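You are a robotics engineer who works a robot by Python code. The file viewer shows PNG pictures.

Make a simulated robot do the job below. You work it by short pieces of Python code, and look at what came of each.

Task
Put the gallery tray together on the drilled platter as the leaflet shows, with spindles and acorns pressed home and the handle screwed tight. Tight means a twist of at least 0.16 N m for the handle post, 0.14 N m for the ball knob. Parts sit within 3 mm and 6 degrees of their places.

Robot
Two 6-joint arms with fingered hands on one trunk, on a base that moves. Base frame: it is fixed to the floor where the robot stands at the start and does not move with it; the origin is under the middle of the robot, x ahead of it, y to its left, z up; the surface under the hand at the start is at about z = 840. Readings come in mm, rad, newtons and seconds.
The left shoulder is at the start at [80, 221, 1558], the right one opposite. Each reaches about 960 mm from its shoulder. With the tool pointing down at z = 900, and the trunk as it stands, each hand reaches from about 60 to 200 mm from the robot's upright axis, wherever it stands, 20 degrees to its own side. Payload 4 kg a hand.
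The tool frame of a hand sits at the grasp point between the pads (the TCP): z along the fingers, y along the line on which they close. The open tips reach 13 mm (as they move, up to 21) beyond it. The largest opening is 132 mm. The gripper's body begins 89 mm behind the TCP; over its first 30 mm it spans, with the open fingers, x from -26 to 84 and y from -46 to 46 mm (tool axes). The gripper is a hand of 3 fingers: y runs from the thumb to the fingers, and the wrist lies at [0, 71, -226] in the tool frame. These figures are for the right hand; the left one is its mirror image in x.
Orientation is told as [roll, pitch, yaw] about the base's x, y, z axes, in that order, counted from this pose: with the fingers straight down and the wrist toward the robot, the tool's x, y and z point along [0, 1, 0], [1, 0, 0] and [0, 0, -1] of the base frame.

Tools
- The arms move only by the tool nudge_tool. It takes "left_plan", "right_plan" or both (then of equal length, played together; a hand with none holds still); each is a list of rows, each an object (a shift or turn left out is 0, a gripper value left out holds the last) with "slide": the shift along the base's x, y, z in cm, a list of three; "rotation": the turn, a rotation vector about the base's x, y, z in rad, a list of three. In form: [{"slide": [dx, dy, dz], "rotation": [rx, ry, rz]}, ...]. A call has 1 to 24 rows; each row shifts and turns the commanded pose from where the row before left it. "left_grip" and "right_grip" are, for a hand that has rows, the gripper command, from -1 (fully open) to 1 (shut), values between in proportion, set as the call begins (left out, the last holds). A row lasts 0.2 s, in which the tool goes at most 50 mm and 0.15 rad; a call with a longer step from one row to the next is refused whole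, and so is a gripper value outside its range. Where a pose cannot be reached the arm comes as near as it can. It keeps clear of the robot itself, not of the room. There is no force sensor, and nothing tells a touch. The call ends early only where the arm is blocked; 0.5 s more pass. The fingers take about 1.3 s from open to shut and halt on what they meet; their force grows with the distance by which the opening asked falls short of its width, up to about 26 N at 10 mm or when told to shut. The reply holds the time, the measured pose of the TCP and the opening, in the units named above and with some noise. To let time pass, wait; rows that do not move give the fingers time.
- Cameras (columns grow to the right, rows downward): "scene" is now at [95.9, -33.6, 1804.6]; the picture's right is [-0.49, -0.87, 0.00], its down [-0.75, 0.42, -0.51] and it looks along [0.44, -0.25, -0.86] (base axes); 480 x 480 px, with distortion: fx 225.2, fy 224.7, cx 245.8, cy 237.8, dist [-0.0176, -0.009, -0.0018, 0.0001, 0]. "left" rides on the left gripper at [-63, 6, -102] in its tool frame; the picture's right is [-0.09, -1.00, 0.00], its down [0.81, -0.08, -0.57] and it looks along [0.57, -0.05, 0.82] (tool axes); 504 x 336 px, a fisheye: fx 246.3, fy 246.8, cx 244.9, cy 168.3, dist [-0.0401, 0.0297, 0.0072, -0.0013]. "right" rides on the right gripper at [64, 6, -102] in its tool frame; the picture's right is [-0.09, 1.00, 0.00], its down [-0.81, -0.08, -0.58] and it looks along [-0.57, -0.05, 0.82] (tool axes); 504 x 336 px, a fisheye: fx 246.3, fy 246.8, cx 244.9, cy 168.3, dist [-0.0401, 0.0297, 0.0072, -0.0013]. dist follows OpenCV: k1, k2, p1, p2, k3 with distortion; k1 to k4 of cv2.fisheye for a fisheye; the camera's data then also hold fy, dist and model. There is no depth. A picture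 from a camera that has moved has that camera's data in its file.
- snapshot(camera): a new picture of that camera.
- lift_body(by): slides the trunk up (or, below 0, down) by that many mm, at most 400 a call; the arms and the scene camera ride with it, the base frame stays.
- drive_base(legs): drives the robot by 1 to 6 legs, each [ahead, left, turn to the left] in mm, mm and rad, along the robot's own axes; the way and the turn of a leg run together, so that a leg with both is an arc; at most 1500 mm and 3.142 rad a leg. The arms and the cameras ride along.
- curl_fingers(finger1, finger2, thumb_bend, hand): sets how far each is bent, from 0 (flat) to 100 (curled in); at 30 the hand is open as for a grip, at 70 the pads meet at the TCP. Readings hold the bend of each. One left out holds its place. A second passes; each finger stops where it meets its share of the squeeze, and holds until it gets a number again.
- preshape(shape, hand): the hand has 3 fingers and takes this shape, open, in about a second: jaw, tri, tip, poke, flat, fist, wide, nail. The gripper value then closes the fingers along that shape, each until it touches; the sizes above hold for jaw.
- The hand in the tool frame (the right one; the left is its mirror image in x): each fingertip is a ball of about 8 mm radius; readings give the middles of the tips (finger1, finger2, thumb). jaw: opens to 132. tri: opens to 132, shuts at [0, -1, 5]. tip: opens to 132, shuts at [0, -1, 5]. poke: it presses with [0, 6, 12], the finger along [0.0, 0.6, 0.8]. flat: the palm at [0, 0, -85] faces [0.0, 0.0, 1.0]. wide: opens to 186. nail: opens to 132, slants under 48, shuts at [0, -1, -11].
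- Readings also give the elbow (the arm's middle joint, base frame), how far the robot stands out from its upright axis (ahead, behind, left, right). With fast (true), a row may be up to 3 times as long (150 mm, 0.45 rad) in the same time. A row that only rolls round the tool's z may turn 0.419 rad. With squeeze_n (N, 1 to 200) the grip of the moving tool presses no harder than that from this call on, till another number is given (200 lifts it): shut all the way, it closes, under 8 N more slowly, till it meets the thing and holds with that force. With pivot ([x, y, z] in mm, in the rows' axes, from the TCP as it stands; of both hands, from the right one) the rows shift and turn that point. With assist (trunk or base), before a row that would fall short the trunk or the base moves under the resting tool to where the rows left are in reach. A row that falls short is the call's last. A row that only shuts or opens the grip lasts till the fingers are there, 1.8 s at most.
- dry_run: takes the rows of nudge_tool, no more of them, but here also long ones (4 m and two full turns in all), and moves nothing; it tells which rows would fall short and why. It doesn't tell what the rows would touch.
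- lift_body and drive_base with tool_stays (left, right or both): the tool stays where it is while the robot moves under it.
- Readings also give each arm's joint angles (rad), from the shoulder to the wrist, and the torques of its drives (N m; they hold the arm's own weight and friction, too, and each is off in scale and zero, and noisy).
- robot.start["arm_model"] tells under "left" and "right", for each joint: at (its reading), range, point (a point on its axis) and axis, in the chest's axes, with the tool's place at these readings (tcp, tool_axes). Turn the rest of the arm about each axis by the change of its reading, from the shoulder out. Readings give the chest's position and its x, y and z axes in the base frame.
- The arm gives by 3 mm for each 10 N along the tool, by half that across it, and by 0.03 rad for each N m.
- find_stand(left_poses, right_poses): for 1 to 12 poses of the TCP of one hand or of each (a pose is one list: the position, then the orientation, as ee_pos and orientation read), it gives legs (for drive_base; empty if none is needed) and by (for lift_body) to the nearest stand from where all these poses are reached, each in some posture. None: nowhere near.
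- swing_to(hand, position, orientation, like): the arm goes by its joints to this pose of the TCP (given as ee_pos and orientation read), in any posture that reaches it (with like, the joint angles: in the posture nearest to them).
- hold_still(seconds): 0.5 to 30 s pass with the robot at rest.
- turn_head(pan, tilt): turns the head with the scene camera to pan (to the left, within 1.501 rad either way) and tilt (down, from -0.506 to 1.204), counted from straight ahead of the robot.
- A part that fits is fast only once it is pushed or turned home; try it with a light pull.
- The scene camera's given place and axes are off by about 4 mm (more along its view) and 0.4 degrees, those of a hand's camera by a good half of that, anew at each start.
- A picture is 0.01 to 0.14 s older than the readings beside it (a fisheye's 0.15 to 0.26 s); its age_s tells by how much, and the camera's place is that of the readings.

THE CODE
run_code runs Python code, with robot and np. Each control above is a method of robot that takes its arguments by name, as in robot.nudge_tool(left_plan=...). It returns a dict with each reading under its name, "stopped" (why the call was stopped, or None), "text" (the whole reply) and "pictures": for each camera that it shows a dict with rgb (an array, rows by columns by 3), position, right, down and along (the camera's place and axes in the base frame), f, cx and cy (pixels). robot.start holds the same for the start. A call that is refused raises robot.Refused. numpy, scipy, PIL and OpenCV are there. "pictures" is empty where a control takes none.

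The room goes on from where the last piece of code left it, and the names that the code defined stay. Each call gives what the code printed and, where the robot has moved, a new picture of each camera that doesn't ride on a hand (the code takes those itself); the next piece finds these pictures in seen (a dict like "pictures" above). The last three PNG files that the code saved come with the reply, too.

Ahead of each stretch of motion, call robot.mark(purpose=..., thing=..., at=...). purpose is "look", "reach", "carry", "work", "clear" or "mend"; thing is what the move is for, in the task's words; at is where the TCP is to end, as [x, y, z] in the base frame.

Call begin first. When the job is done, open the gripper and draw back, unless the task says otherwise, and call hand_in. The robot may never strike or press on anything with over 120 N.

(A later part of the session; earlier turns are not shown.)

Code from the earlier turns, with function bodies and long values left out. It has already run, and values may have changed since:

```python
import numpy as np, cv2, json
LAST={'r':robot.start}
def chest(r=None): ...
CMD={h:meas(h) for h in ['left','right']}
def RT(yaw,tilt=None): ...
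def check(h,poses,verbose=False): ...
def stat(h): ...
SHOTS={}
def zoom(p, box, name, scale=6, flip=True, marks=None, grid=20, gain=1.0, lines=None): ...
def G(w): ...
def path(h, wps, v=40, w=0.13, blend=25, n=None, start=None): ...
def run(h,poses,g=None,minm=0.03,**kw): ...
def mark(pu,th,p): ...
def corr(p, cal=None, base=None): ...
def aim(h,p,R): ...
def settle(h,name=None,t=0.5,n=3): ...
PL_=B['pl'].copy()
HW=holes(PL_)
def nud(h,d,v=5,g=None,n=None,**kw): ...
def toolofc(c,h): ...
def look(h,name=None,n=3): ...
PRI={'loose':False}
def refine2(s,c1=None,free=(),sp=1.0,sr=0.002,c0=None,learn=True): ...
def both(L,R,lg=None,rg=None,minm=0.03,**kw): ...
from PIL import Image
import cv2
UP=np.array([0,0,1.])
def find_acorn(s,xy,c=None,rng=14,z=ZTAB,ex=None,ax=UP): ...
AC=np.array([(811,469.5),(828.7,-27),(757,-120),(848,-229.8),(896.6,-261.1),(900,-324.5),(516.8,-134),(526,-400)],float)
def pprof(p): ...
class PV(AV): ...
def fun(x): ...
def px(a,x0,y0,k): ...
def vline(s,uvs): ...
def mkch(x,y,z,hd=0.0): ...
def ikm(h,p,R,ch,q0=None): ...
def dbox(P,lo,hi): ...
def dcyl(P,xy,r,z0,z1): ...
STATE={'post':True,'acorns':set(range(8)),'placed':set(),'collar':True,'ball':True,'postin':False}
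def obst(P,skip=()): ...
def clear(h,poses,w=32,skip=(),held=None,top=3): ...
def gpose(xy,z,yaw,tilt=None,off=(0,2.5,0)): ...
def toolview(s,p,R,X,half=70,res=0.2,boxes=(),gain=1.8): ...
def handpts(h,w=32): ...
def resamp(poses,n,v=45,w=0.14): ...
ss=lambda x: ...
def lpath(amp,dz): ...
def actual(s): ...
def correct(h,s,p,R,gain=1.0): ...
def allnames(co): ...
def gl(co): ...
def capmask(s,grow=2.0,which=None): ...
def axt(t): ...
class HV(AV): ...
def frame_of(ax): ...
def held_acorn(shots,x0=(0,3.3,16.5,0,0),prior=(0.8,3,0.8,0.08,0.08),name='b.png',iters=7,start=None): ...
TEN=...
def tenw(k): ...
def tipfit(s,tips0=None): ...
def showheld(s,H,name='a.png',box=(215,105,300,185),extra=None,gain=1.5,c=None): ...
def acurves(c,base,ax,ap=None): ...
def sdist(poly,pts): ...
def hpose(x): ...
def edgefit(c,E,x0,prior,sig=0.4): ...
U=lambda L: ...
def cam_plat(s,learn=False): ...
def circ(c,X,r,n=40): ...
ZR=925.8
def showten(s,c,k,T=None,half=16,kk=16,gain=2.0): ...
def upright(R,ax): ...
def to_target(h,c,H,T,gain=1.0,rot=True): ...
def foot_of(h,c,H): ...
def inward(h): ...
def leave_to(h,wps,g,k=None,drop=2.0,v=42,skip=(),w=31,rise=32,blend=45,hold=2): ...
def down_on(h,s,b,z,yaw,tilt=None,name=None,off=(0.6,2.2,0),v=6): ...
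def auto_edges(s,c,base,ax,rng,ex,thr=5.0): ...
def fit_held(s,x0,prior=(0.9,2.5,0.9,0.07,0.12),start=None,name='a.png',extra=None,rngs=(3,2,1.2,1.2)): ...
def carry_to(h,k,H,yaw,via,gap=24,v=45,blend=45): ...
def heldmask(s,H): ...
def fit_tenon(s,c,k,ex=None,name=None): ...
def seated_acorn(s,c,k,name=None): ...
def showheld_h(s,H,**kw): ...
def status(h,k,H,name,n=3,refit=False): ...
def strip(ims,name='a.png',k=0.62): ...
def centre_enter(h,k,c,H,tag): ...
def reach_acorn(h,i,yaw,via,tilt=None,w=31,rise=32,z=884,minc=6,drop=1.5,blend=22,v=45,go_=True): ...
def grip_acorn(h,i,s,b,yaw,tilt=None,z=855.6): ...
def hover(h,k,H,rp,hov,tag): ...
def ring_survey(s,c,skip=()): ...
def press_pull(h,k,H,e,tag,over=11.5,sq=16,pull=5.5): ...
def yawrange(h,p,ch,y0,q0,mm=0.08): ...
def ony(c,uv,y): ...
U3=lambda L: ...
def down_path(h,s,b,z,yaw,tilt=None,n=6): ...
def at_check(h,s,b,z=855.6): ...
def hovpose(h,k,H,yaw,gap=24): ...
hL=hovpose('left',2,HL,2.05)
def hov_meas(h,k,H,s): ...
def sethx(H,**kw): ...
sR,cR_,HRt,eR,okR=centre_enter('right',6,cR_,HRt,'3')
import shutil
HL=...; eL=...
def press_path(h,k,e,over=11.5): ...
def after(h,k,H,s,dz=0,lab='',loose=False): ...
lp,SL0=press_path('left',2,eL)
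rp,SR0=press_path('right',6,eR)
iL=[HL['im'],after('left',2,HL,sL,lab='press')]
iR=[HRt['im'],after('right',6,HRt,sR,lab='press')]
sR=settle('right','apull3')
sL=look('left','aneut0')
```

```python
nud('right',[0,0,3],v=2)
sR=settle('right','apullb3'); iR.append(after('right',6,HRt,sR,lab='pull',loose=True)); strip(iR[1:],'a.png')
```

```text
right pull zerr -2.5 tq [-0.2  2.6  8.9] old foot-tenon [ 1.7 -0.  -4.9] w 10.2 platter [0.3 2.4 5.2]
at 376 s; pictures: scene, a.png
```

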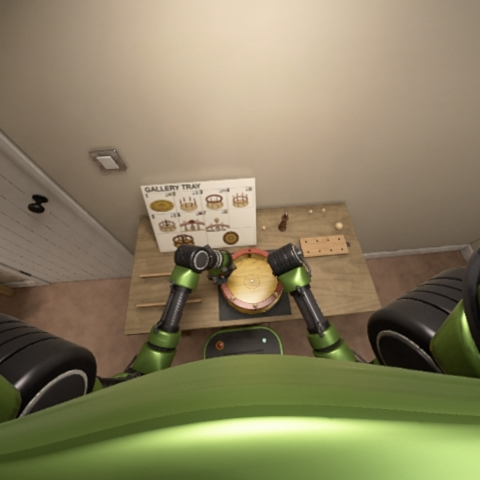

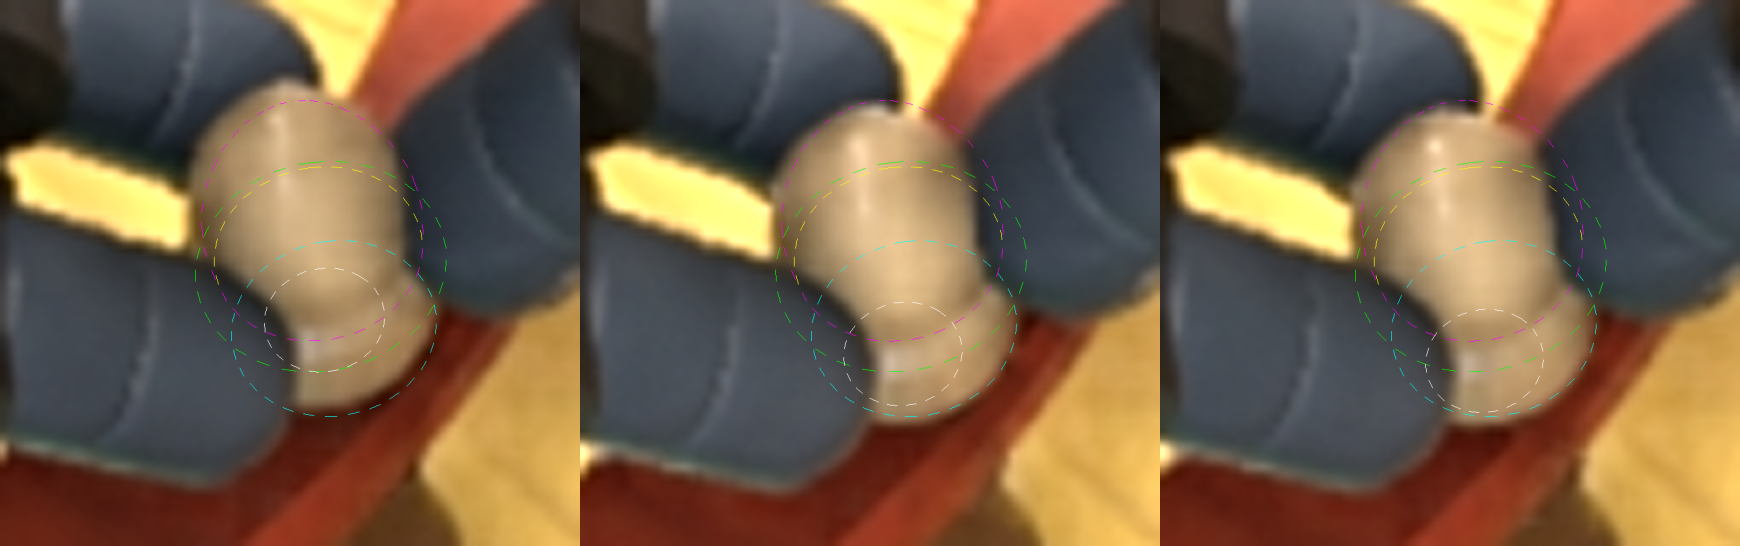

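```python
STATE['placed']|={6,2}
for i in (4,5):
    for y in (1.65,1.8,1.95,2.1):
        print(i,y,[ (clear('right',[gpose(AC[i],855,y,t,off=(0.4,3.2,0))],w=29,skip=('A%d'%i,),top=2),round(ikm('right',np.r_[AC[i],855],RT(y,t),chest(),np.array(LAST['r']['right_joint angles']))[0],2)) for t in ([0,0,0],[0,-0.06,0])])
```

```text
4 1.65 [([('A5', 3.4, 0), ('wall', 5.4, 0)], np.float64(0.31)), ([('A5', 3.6, 0), ('wall', 18.9, 0)], np.float64(0.54))]
4 1.8 [([('A5', 5.0, 0), ('wall', 14.1, 0)], np.float64(0.51)), ([('A5', 5.1, 0), ('wall', 19.9, 0)], np.float64(0.65))]
4 1.95 [([('A5', 8.7, 0), ('wall', 9.1, 0)], np.float64(0.62)), ([('A5', 8.7, 0), ('wall', 14.9, 0)], np.float64(0.72))]
4 2.1 [([('wall', 4.9, 0), ('A5', 13.9, 0)], np.float64(0.7)), ([('wall', 10.6, 0), ('A5', 13.9, 0)], np.float64(0.79))]
5 1.65 [([('wall', 1.4, 0), ('A4', 10.7, 0)], np.float64(0.36)), ([('A4', 10.4, 0), ('wall', 14.9, 0)], np.float64(0.09))]
5 1.8 [([('A4', 7.8, 0), ('wall', 10.1, 0)], np.float64(0.43)), ([('A4', 7.6, 0), ('wall', 15.9, 0)], np.float64(0.44))]
5 1.95 [([('wall', 5.1, 0), ('A4', 6.8, 0)], np.float64(0.38)), ([('A4', 6.7, 0), ('wall', 10.9, 0)], np.float64(0.56))]
5 2.1 [([('wall', 0.9, 0), ('A4', 7.9, 0)], np.float64(0.51)), ([('wall', 6.6, 0), ('A4', 7.8, 0)], np.float64(0.64))]
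at 376 s; pictures: none, as the robot has not moved
```

```python
T4=[0,-0.07,0]
pre=aim('right',*gpose(AC[4],884,2.0,T4,off=(0.4,3.2,0)))
p,R=CMD['right']
rp=leave_to('right',[(np.array([p[0]+45,p[1]-45,988]),RT(2.25)),(np.array([800,-240,965]),RT(2.05,T4)),(pre[0]+[-8,0,35],pre[1]),pre],G(29),rise=30,blend=22,v=45,drop=4)
cl=clear('right',rp[4:],w=29,top=4); m=check('right',rp)[0]; print(len(rp),m,cl,np.round(rp[3][0]-rp[0][0],1))
pl,Rl=CMD['left']
lp=[(pl,Rl)]*(len(rp)-3)+[(pl+(SL0+[0,0,7.0]-pl)*t,Rl) for t in (0.35,0.7,1.0)]
if cl[0][1]>6 and m>0.1:
    mark('clear','acorn',rp[3][0]); mark('reach','acorn',pre[0])
    both(lp,rp,rg=G(29))
    sL=settle('left','apull0'); iL.append(after('left',2,HL,sL,lab='pull',loose=True)); strip(iL[1:],'b.png')
    s=look('right','apre4'); stat('right'); b,vv,sc_=find_acorn(s,AC[4],rng=6); print(b,sc_)
    zoom(s,(0,0,504,336),'a.png',scale=3,lines=list(acurves(corr(s),b,UP).values())[1:2])
```

```text
15 0.332 [('A4', 13.0, 10), ('wall', 15.9, 10), ('A5', 26.4, 10), ('t6', 27.9, 0)] [ 7.6 -7.6 29.6]
left pull zerr -0.5 tq [-1.2  3.5  4.4] old foot-tenon [-0.9 -1.4 -2.9] w 5.7 platter [ 1.7 -0.5  3.9]
right t 380.3 pos [ 897.64 -264.58  885.2 ] err [ 0.88  1.48 -2.26] [ 3. -0.  3.] w 28.9 q [ 0.18  0.48  0.    0.99 -0.64 -1.05 -1.94] chest 1501.0
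[ 897.82 -261.35  839.5 ] 0.74054855
at 380 s; pictures: scene, b.png, a.png
```

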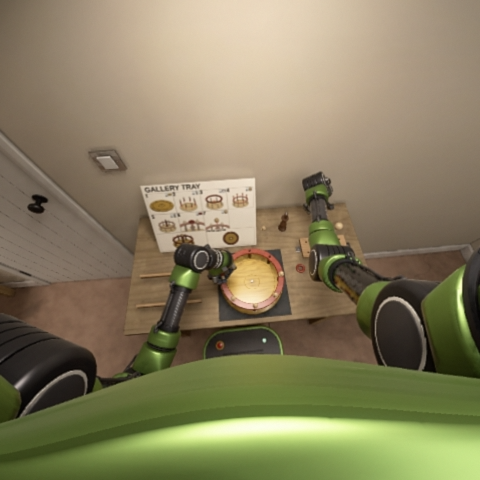

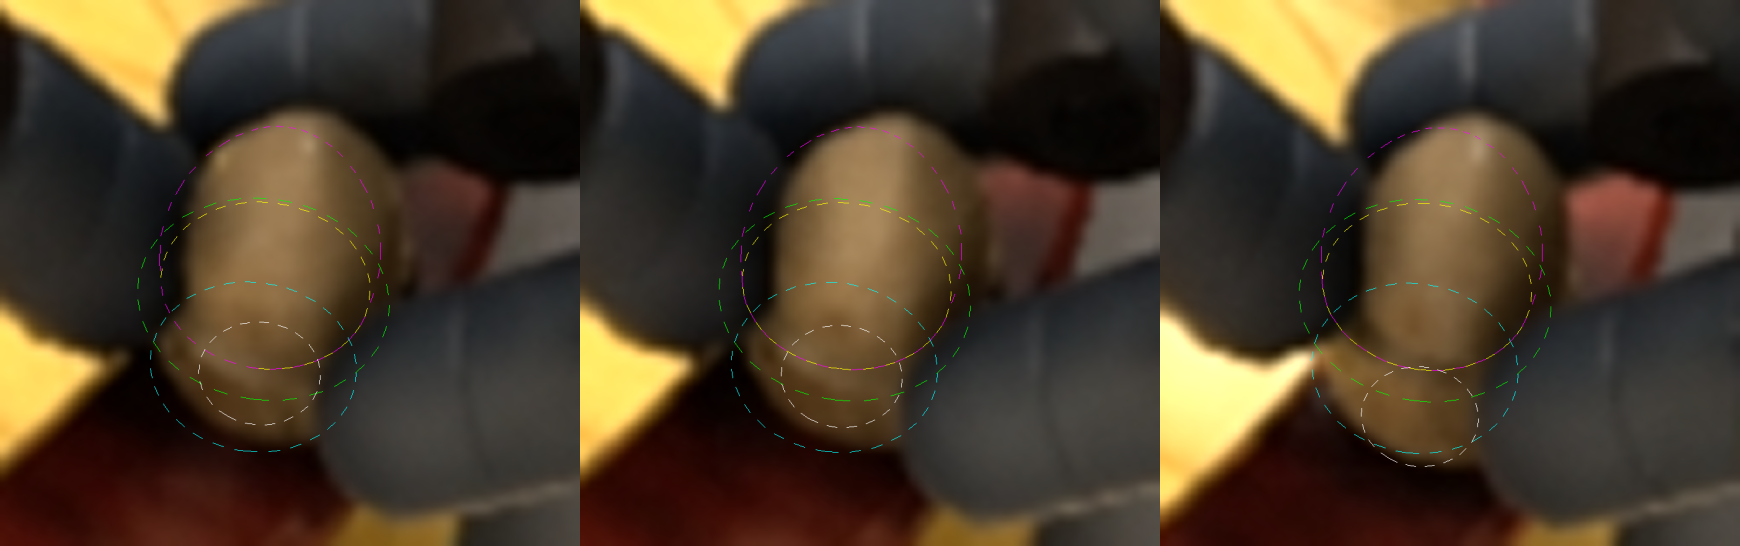

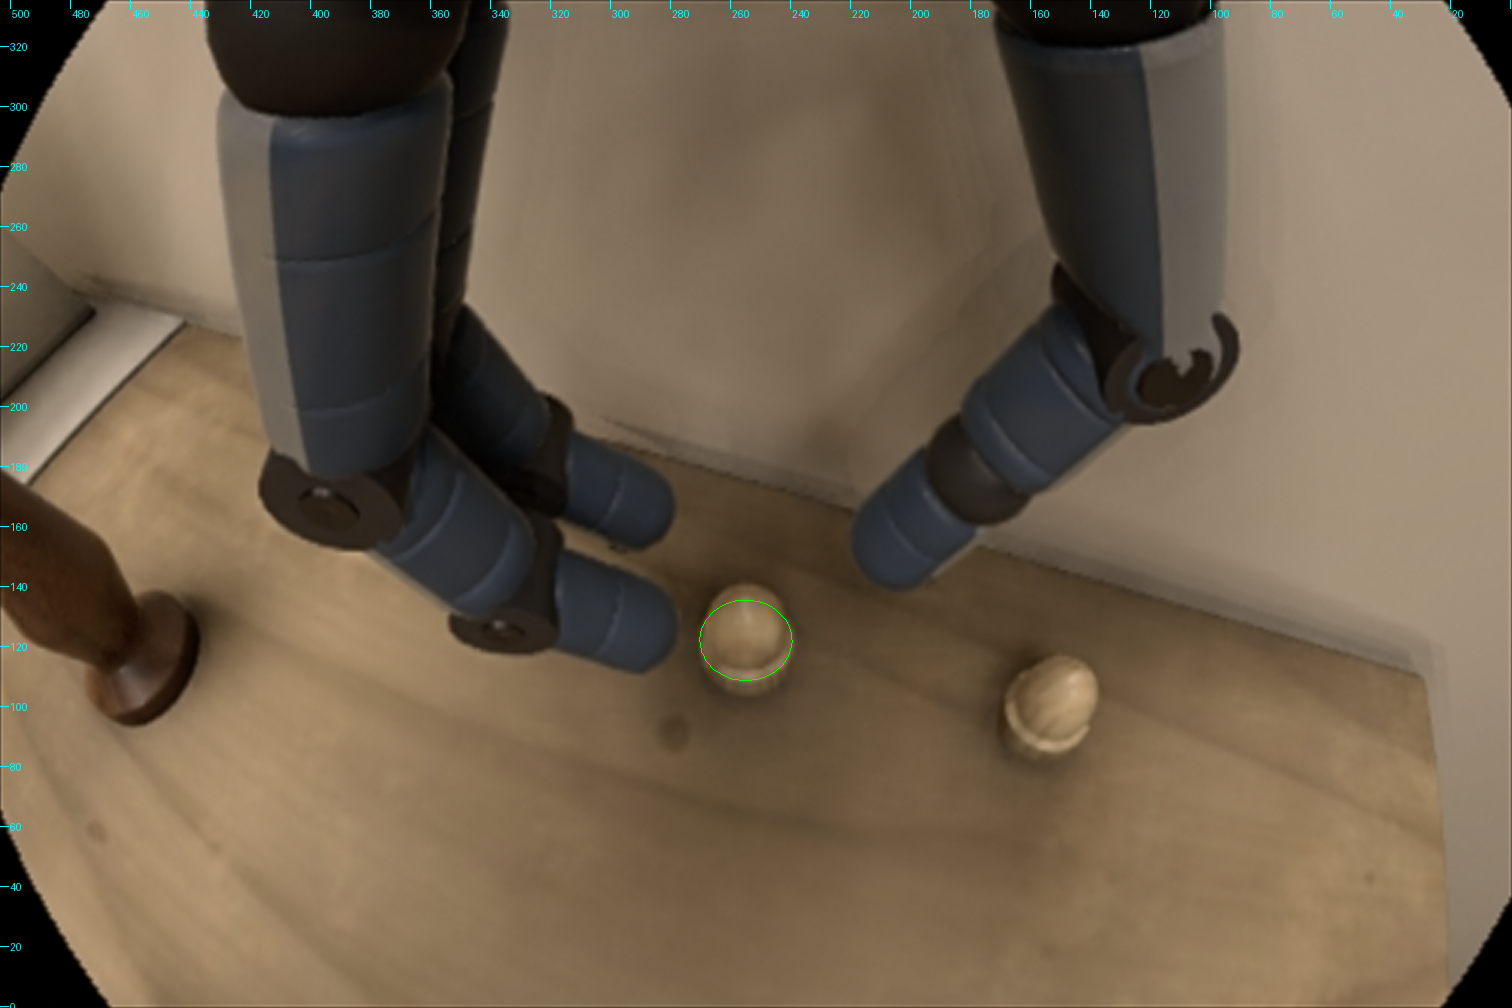

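```python
sA4,bA4=s,b
ims=[]
for n_ in ('apb0','aneut0','apull0'):
    s_=SHOTS[n_]; s2=dict(s_); s2['rgbf']=255*(s_['rgbf']/255)**0.6
    PRI['loose']=True; c_=refine2(s_,learn=False); PRI['loose']=False
    H_=fit_held(s2,(-2.5,5,16,0.15,0.1),prior=(1.2,2.5,1.5,0.15,0.15),name=None,rngs=(3,2,1.2,1.2),extra=[circ(c_,np.r_[TEN[2][:2],ZR],4.7)])
    f_,a_=foot_of('left',c_,H_); print(n_,np.round(f_-TEN[2],1),np.round(a_,2),np.round(s_['tips'],1).tolist())
    pa,Ra=toolofc(c_,'left'); print('   tips over ring',np.round((pa+np.array(s_['tips'])@Ra.T)[:,2]-8-ZR,1),'r',np.round(np.hypot(*((pa+np.array(s_['tips'])@Ra.T)[:,:2]-np.array(PL_[:2])).T),1))
    ims.append(H_['im'])
strip(ims,'a.png'); zoom(SHOTS['apull0'],(150,80,330,260),'b.png',scale=6,gain=2.0)
```

```text
held x [-2.54  3.9  13.52  0.14  0.07] sd [0.38 0.09 0.68 0.02 0.02] base [-4.16  3.01 13.38] {'egg': 33, 'rim': 16, 'base': 20} 0.39
apb0 [-1.4  0.2 -5.9] [-0.06  0.03  1.  ] [[-13.3, 15.4, 5.0], [11.5, 2.1, 1.2], [0.1, -10.5, 2.4]]
   tips over ring [1.7 7.8 5.2] r [124.1 101.6  95.1]
held x [-2.28  4.51 14.66  0.15  0.07] sd [0.37 0.09 0.67 0.02 0.02] base [-4.1   3.7  14.49] {'egg': 33, 'rim': 15, 'base': 19} 0.39
aneut0 [-1.3  0.7 -6.6] [-0.05  0.01  1.  ] [[-13.3, 15.4, 5.0], [11.8, -1.1, 1.6], [-0.3, -9.4, 1.7]]
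   tips over ring [2.1 7.8 6.1] r [124.   98.3  96.1]
held x [-1.22  4.73 17.95  0.38  0.07] sd [0.31 0.1  0.6  0.02 0.02] base [-5.77  3.89 17.03] {'egg': 32, 'rim': 15, 'base': 19} 0.32
apull0 [-0.3  1.2 -3.7] [-0.26 -0.09  0.96] [[-12.4, 14.7, 5.7], [12.0, 2.3, 2.6], [0.2, -9.3, 3.7]]
   tips over ring [ 7.1 12.6  9.8] r [122.6 101.1  95.6]
at 380 s; pictures: a.png, b.png
```

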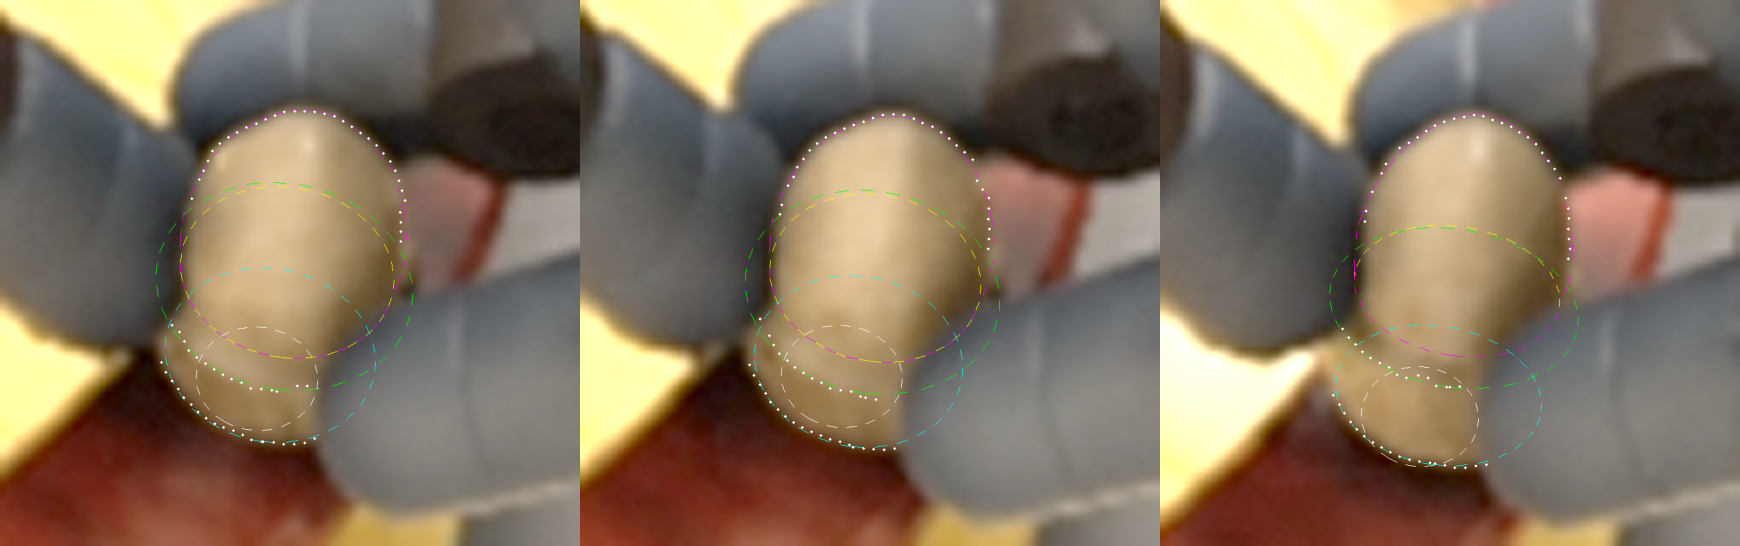

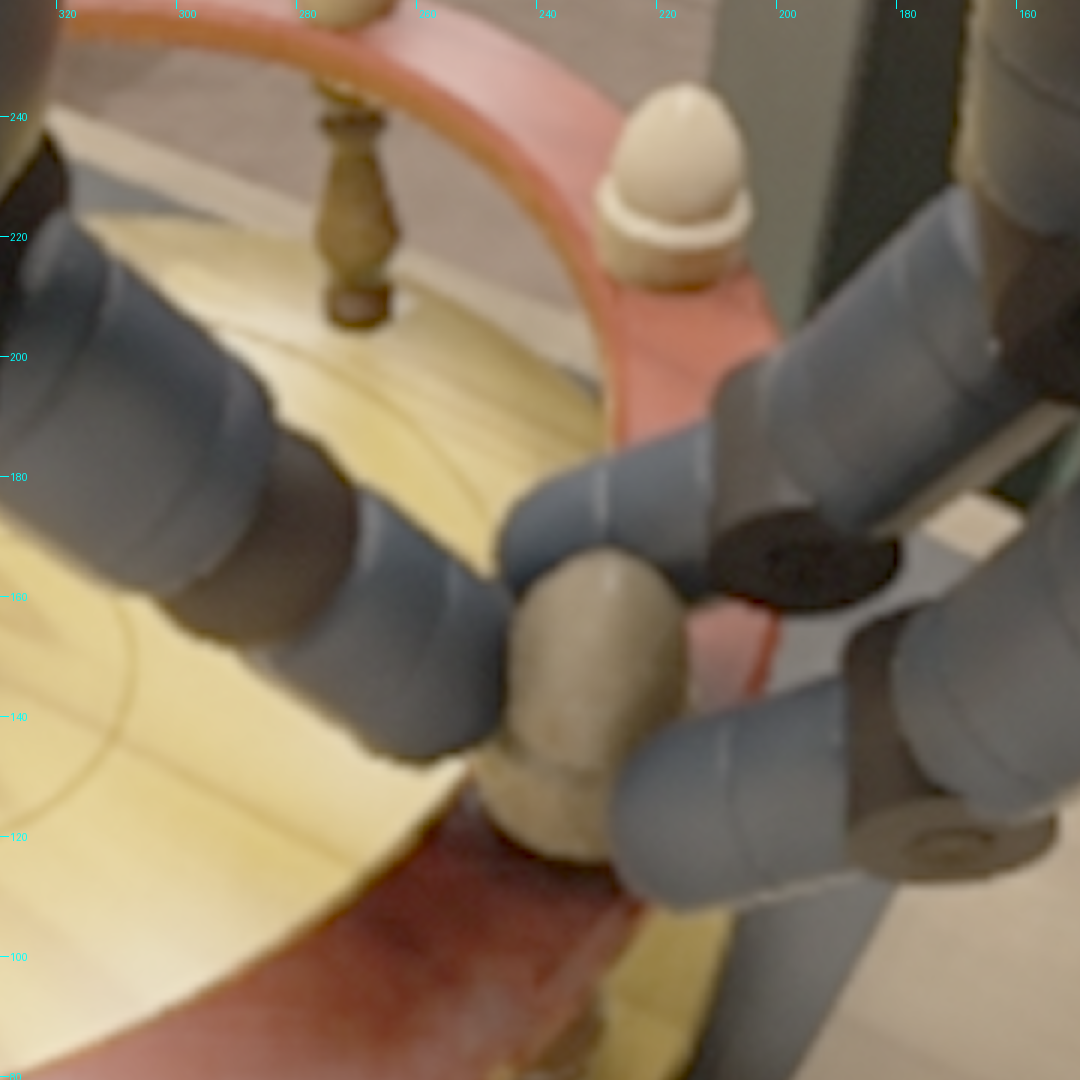

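```python
pl,Rl=CMD['left']
rp=down_path('right',sA4,bA4,855.6,2.0,T4,n=6)
lp=[(pl+np.array([0,0,-5.0])*t,Rl) for t in np.linspace(1/6,1,6)]
mark('mend','acorn',lp[-1][0]); both(lp,rp)
sL=settle('left','aback0'); c_=refine2(sL,learn=False)
s2=dict(sL); s2['rgbf']=255*(sL['rgbf']/255)**0.6
H_=fit_held(s2,(-1.8,4.7,16.5,0.25,0.07),prior=(1.2,2.5,1.2,0.15,0.15),name=None,rngs=(3,2,1.2,1.2),extra=[circ(c_,np.r_[TEN[2][:2],ZR],4.7)])
f_,a_=foot_of('left',c_,H_); print(np.round(f_-TEN[2],1),np.round(a_,2),np.round(sL['tp']-CMD['left'][0],1),sL['tq'])
sR=look('right','aat4'); HR0,dR,i2=at_check('right',sR,bA4)
strip([H_['im'],i2],k=0.8)
```

```text
held x [-1.47  4.51 17.13  0.3   0.09] sd [0.42 0.09 0.74 0.02 0.02] base [-5.04  3.47 16.54] {'egg': 33, 'rim': 5, 'base': 19} 0.3
[-0.5  0.6 -6.1] [-0.19 -0.03  0.98] [-0.4 -2.3  1.4] [-0.21  1.47  2.86  0.03 -0.19 -0.21]
right acorn [ 896.5 -260.9  839.5] 0.64 in tool [1.86 4.69 3.97] z 855.7 nudge [-1.6  0.7  0. ]
at 383 s; pictures: scene, a.png
```

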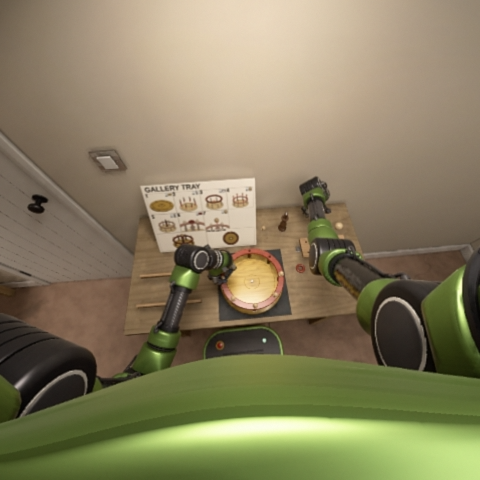

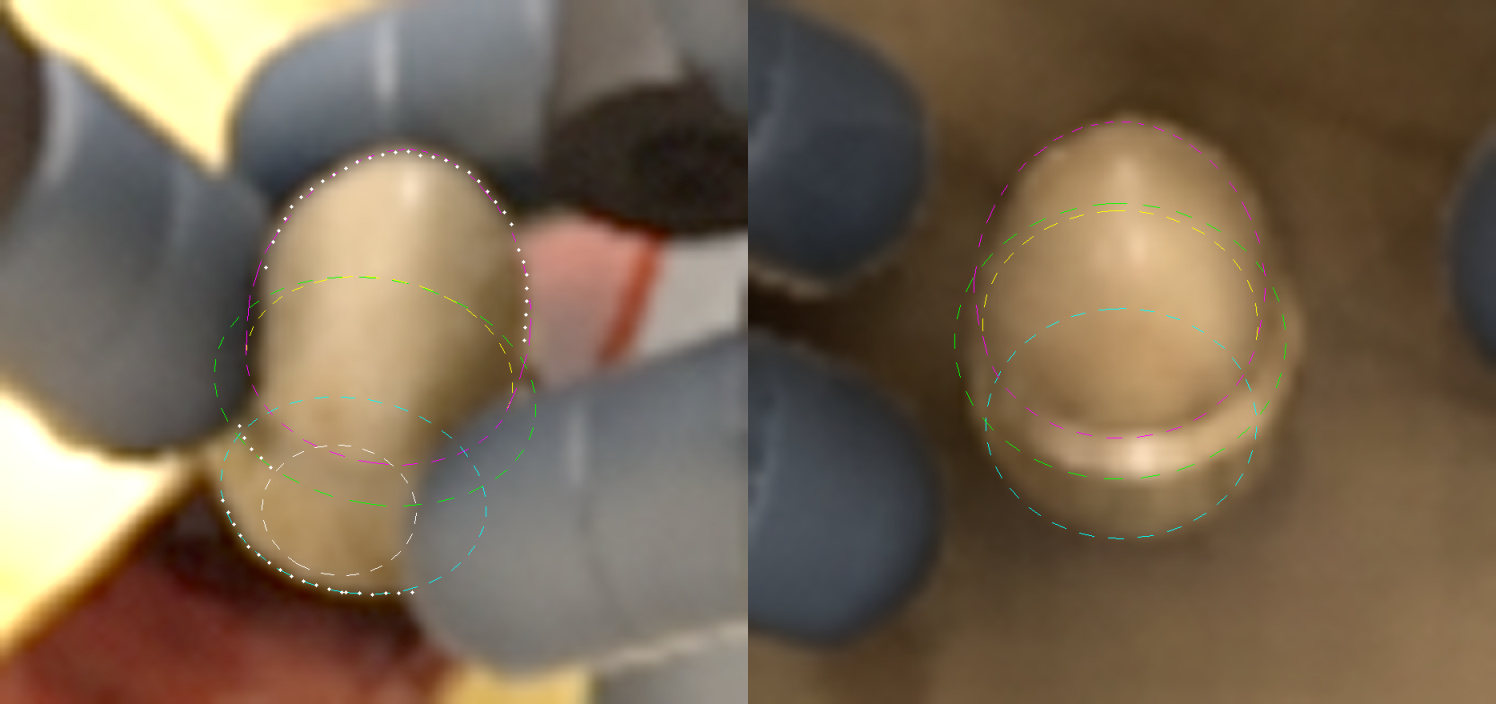

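```python
pa,Ra=toolofc(c_,'left'); pc,Rc=CMD['left']; Rd=RT(2.05)
pd=np.r_[TEN[2,:2]+[-0.3,0],ZR-0.5+17.8]-Rd@np.array([-0.6,3.0,0])
tgL=(pc+(pd-pa)+[0,0,-0.7],(Rd@Ra.T)@Rc)
lp=[(pc,Rc)]*2+path('left',[tgL],n=3)
pr,Rr=CMD['right']; rp=[(pr+[-1.2,0.1,0],Rr)]*5
both(lp,rp,lg=G(31))
sL=settle('left','are0'); cL=refine2(sL,learn=False)
xa,im=seated_acorn(dict(sL,rgbf=255*(sL['rgbf']/255)**0.6),cL,2); print('acorn vs tenon/ring',np.round(xa,2))
pa,Ra=toolofc(cL,'left'); bw=np.r_[TEN[2,:2],ZR]+xa[:3]; print('in tool',np.round(Ra.T@(bw+[0,0,12]-pa),2),'hand z',pa[2]-ZR,np.round(Ra[:,2],3))
sR=look('right','aat4b'); HR0,dR,i2=at_check('right',sR,bA4)
strip([cv2.resize(im,(880,880)),i2],k=0.8)
```

```text
acorn vs tenon/ring [-0.39  1.22  1.01 -0.03 -0.02]
in tool [-1.83  3.4   1.73] hand z 14.757670529809161 [-0. -0. -1.]
right acorn [ 896.6 -261.4  839.5] 0.68 in tool [-0.51  3.36  4.71] z 856.3 nudge [0. 0. 0.]
at 385 s; pictures: scene, a.png
```

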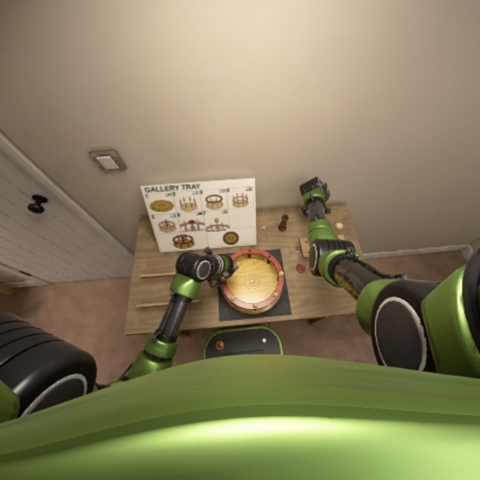

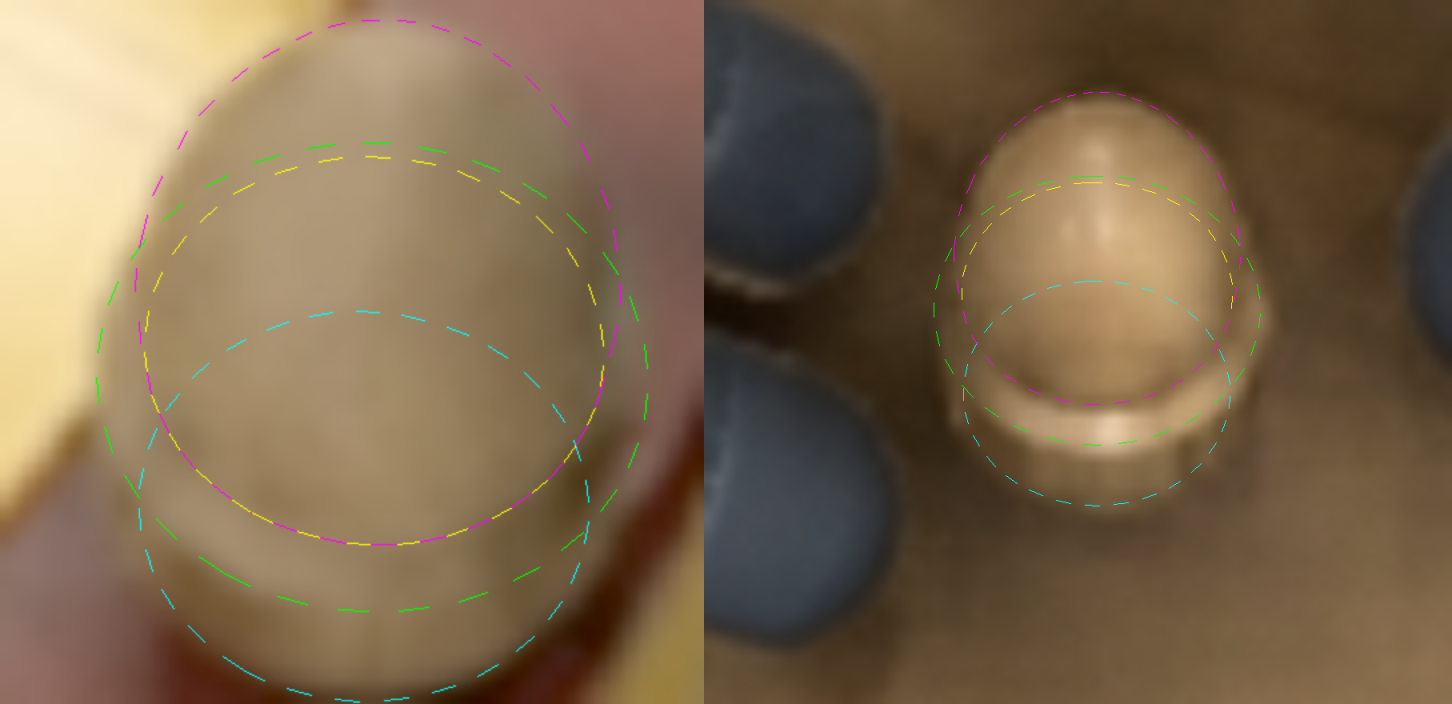

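```python
pc,Rc=CMD['left']; d=Rc@np.array([-1.1,0.3,0])+[0,0,3.6]
nud('left',d,v=2.5)
sL=settle('left','are0b'); cL=refine2(sL,learn=False); pa,Ra=toolofc(cL,'left')
print('in tool',np.round(Ra.T@(bw+[0,0,12]-pa),2),'hand z',pa[2]-ZR)
it=Ra.T@(bw+[0,0,12]-pa)
if abs(it[0]+0.5)<1.2 and 16.8<pa[2]-ZR<20:
    both([CMD['left']],[CMD['right']],lg=1,rg=1,squeeze_n=7.5)
    sL=settle('left','aregrip0'); sR=look('right','agrip4'); cL=refine2(sL,learn=False)
    for s_ in (sL,sR): print('w',s_['w'],np.round(s_['tips'],1).tolist())
    HL=fit_held(dict(sL,rgbf=255*(sL['rgbf']/255)**0.6),(it[0],it[1],it[2]+12,0.02,0.03),name=None,rngs=(3,2,1.2,1.2)); f_,a_=foot_of('left',cL,HL); eL=f_-TEN[2]; print(eL,a_)
    a_=HR0['ax']; HRt=fit_held(sR,(0.3,3.3,HR0['base'][2]+0.3,a_[0],a_[1]+0.04),name=None,rngs=(4,3,2,1.2,1.2))
    strip([HL['im'],HRt['im']],k=0.8)
```

```text
in tool [-1.45  3.08  5.87] hand z 18.88976248586596
w 7.9 [[-11.7, 11.9, 4.3], [12.3, 10.3, 4.2], [0.3, -12.2, 4.4]]
w 9.8 [[12.0, 14.0, 5.2], [-12.0, 13.5, 5.0], [0.5, -11.1, 4.5]]
held x [-1.22  2.   17.07  0.03  0.09] sd [0.37 0.09 0.64 0.02 0.02] base [-1.59  0.96 17.02] {'egg': 29, 'rim': 14, 'base': 17} 0.28
[ 0.58 -0.47 -6.34] [-0.06  0.07  1.  ]
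held x [ 0.47  4.26 16.48 -0.06  0.04] sd [0.33 0.09 0.56 0.02 0.02] base [ 1.21  3.81 16.45] {'egg': 29, 'rim': 14, 'base': 18} 0.25
at 388 s; pictures: scene, a.png
```

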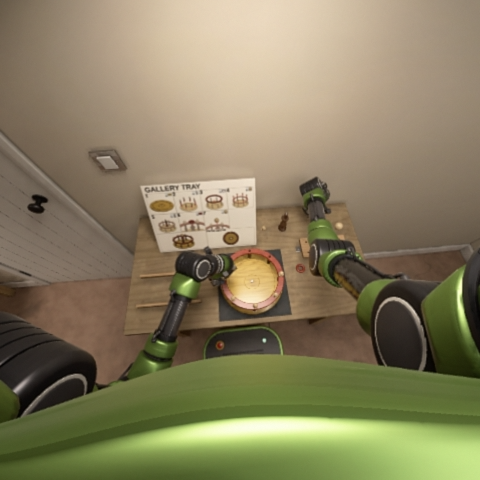

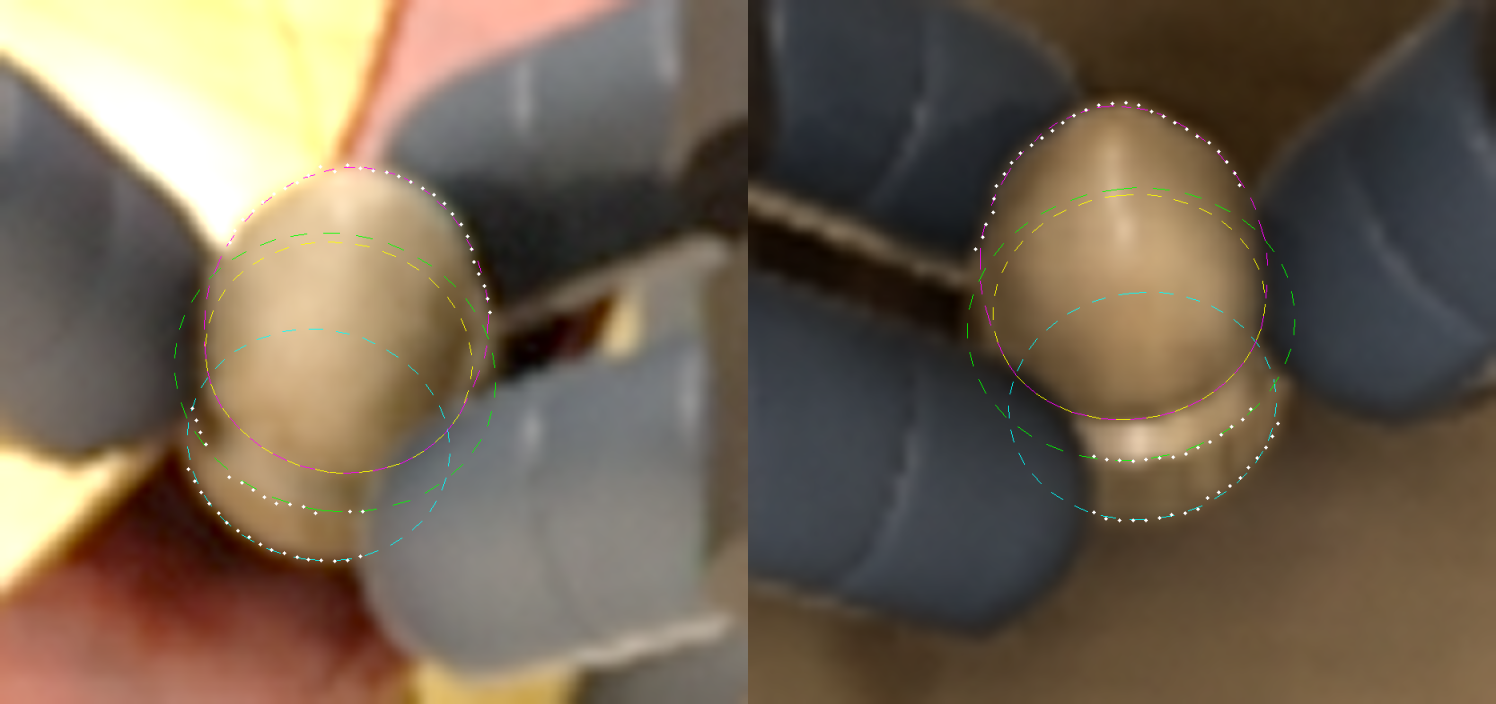

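```python
STATE['acorns'].discard(4)
Hx=sethx(HL,i4=HL['x'][4]+0.03); Hx['base']=HL['base']
S0,Rk=to_target('left',cL,Hx,TEN[2]+[0.2,-0.1,-8.4])
ty=Rk[:,1]*[1,1,0]; over=12.5; tgt=S0+inward('left')*0.2*over-1.0*ty+[0,0,-over]
pc,Rc=CMD['left']; mid=path('left',[(S0+[0,0,1.5],Rk)],n=2)
mark('work','acorn',S0)
run('left',mid+[(S0+(tgt-S0)*t,Rk) for t in (0.1,0.3,0.55,0.8,1.0)],g=1,squeeze_n=16)
def gam(s): return dict(s,rgbf=255*(s['rgbf']/255)**0.6)
def fit_at(h,k,s,x0,lab,loose=False,prior=(0.8,2.5,1.5,0.1,0.1)):
    PRI['loose']=loose; c=refine2(s,learn=False); PRI['loose']=False
    H=fit_held(gam(s) if h=='left' else s,x0,prior=prior,name=None,rngs=(3,2,1.2,1.2),extra=[circ(c,np.r_[TEN[k][:2],ZR],4.7)]); f_,a_=foot_of(h,c,H)
    print(lab,'foot-tenon',np.round(f_-TEN[k],1),'ax',np.round(a_[:2],2),'zerr',round((s['tp']-CMD[h][0])[2],1),'tq',np.round(s['tq'][:3],1),'hand z',round(toolofc(c,h)[0][2]-ZR,1),'platter',np.round(c['info'][1],1),np.round(s['tips'],1).tolist())
    return c,H
sL=settle('left','apc0'); cL,HL2=fit_at('left',2,sL,HL['x']+[0,1,-1.5,0,0],'press')
strip([HL['im'],HL2['im']],k=0.8)
```

```text
held x [-1.15  4.65 14.34  0.03  0.14] sd [0.39 0.08 0.66 0.02 0.02] base [-1.57  3.   14.22] {'egg': 31, 'rim': 12, 'base': 16} 0.3
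press foot-tenon [ 1.3 -0.1 -6.6] ax [-0.03  0.02] zerr 11.5 tq [-0.6 -2.8 -2.2] hand z 15.2 platter [-0.2  1.1  1.2] [[-11.7, 12.6, 5.0], [12.1, 12.3, 6.0], [0.4, -10.0, 0.8]]
at 390 s; pictures: scene, a.png
```

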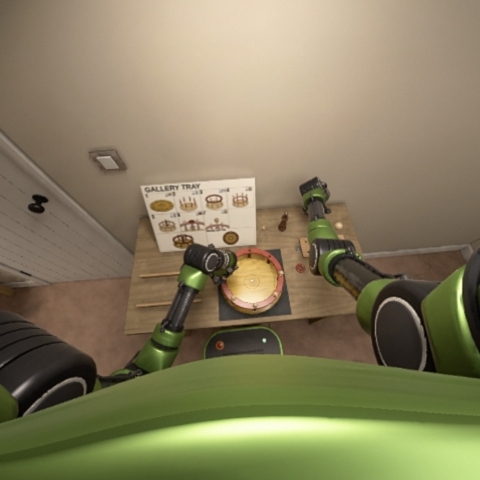

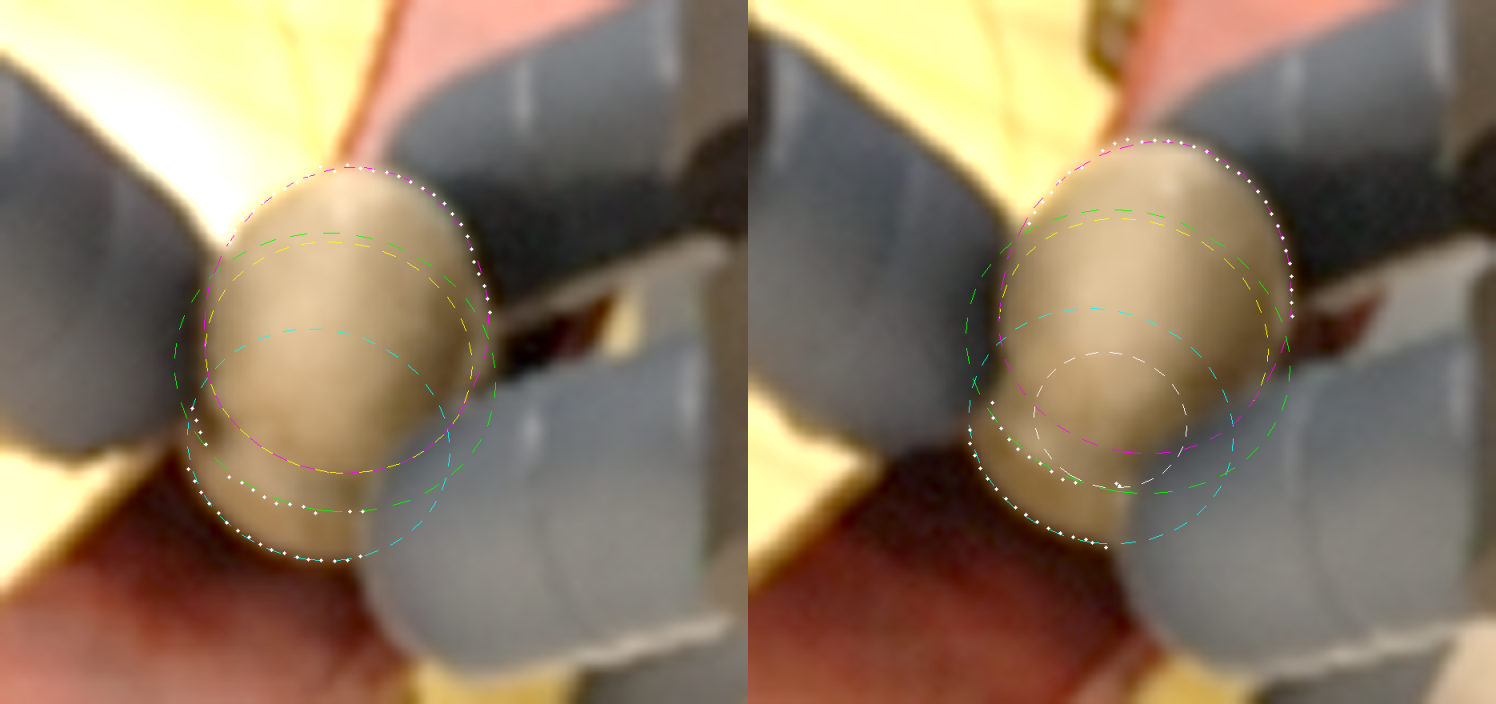

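```python
nud('left',inward('left')*0.8+[0,0,-4.5],v=2.5)
sL=settle('left','apd0'); cL,HL3=fit_at('left',2,sL,HL2['x'],'press')
nud('left',S0+[0,0,5.0]-CMD['left'][0],v=4.5)
sL=settle('left','apullb0'); cL,HL4=fit_at('left',2,sL,HL['x']+[0,1,1,0,0.03],'pull',loose=True)
strip([HL2['im'],HL3['im'],HL4['im']])
```

```text
held x [-1.24  4.9  13.74  0.02  0.15] sd [0.36 0.09 0.62 0.02 0.02] base [-1.5   3.09 13.6 ] {'egg': 32, 'rim': 12, 'base': 17} 0.32
press foot-tenon [ 1.8 -0.4 -6.6] ax [-0.02  0.04] zerr 15.2 tq [-0.8 -4.5 -4.6] hand z 14.5 platter [0.4 1.2 1.6] [[-11.7, 12.6, 5.0], [12.3, 13.0, 4.9], [0.3, -9.2, 0.6]]
held x [-1.26  3.53 19.1   0.06  0.17] sd [0.46 0.1  0.79 0.02 0.02] base [-1.94  1.5  18.91] {'egg': 28, 'rim': 7, 'base': 16} 0.34
pull foot-tenon [ 1.   1.1 -6.2] ax [-0.05  0.04] zerr -1.2 tq [-1.6  4.6  6. ] hand z 20.4 platter [-0.   2.5  3.5] [[-11.9, 11.2, 4.6], [12.0, 11.4, 4.6], [0.1, -9.7, 2.5]]
at 394 s; pictures: scene, a.png
```

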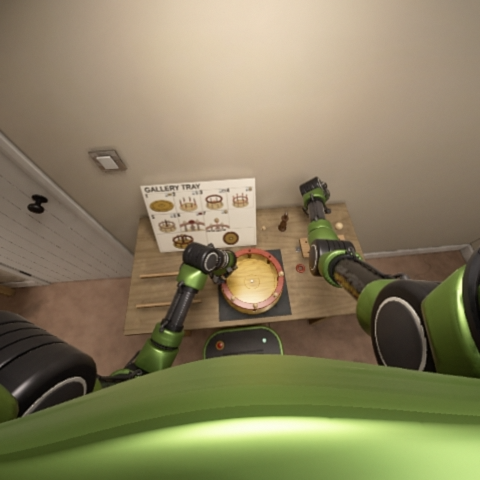

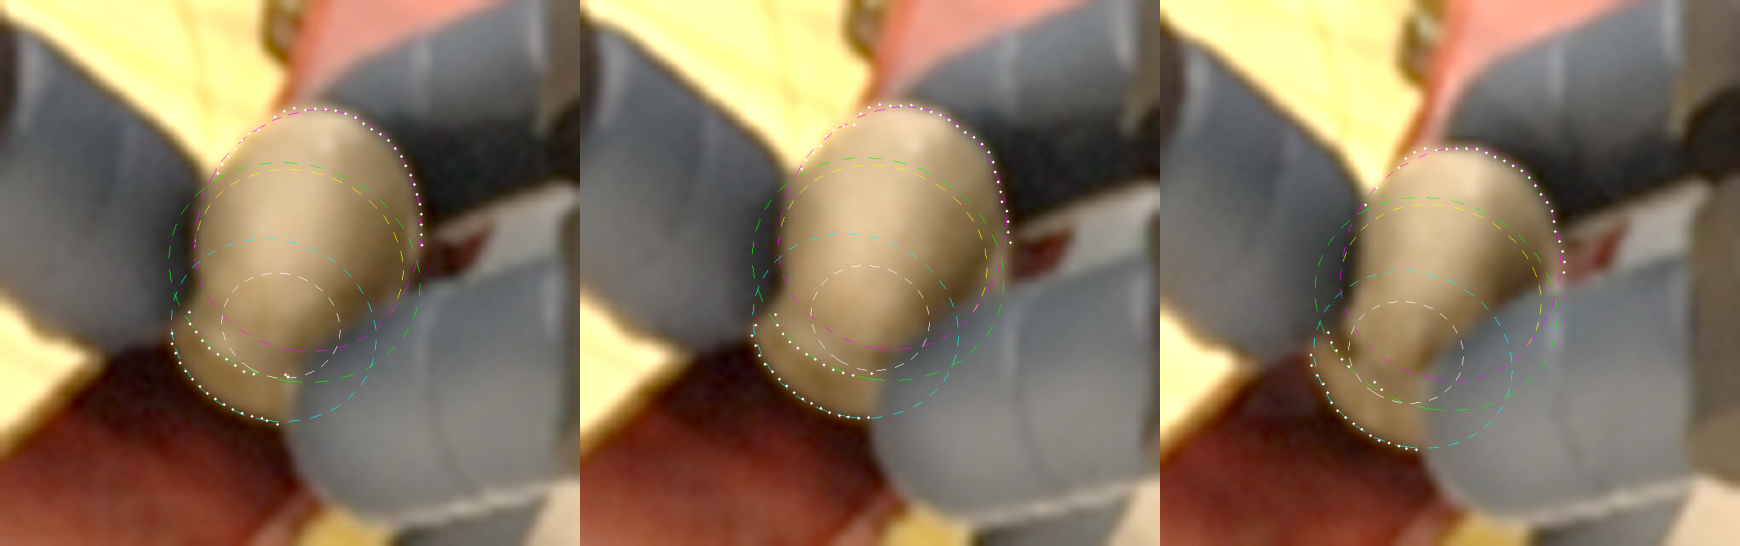

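```python
TEN[1,:2]=np.array(HW[1])[:2]+[0.5,0]; TEN[0,:2]=np.array(HW[0])[:2]+[0.5,0]; TEN[7,:2]=np.array(HW[7])[:2]+[0.3,0]
pl,Rl=CMD['left']; pr,Rr=CMD['right']
lp=leave_to('left',[(np.array([575,230,992.]),RT(2.15)),(np.array([570,400,1000.]),RT(2.45))],G(40),rise=30,blend=22,v=42,drop=2.5)
hR=hovpose('right',1,HRt,2.7)
rp=path('right',[(pr+[-6,0,40],Rr),(np.array([790,-235,955]),RT(2.05)),(np.array([690,-110,990]),RT(2.35)),(np.array([660,60,hR[0][2]+6]),hR[1]),hR],v=44,blend=40)
lp=lp+[lp[-1]]*(len(rp)-len(lp))
c1=clear('left',lp[4:],w=40); c2=clear('right',rp,w=12,held=[[0,3.6,8,9.4]],top=4); print(len(rp),c1,c2,check('left',lp)[0],check('right',rp)[0])
def handgap(lp,rp,wl=40,wr=12):
    SL=handpts('left',wl); SR=handpts('right',wr); o=[]
    for (a,Ra),(b,Rb) in zip(lp,rp):
        A_=a+SL[:,:3]@Ra.T; B_=b+SR[:,:3]@Rb.T; o.append((np.linalg.norm(A_[:,None]-B_[None],axis=2)-SL[:,3][:,None]-SR[:,3][None]).min())
    return round(min(o))
g_=handgap(lp,rp); print(g_)
if c1[0][1]>8 and c2[0][1]>8 and g_>60:
    mark('clear','acorn',lp[3][0]); mark('carry','acorn',hR[0]); both(lp,rp,lg=G(40))
    s=settle('right','ahov4',n=4); c,H,dx,iR=hov_meas('right',1,HRt,s); strip(iR)
    zoom(s,(0,0,504,336),'b.png',scale=3)
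```

```text
16 [('t2', 24.3, 0), ('ring', 47.4, 0), ('t1', 83.4, 0)] [('wall', 16.2, 0), ('A5', 18.3, 0), ('t1', 23.6, 15), ('ring', 31.6, 15)] 0.238 0.456
177
right (array([-0.06, -1.4 , -0.72]), array([-1.4, -0. ,  1.2]), 68666)
held x [ 0.8   4.05 16.6  -0.06  0.02] sd [0.32 0.1  0.51 0.02 0.02] base [ 1.51  3.82 16.57] {'egg': 30, 'rim': 5, 'base': 15} 0.23
tenon 1 [0.02 1.84] off nominal [0.5 1.8]
at 397 s; pictures: scene, a.png, b.png
```

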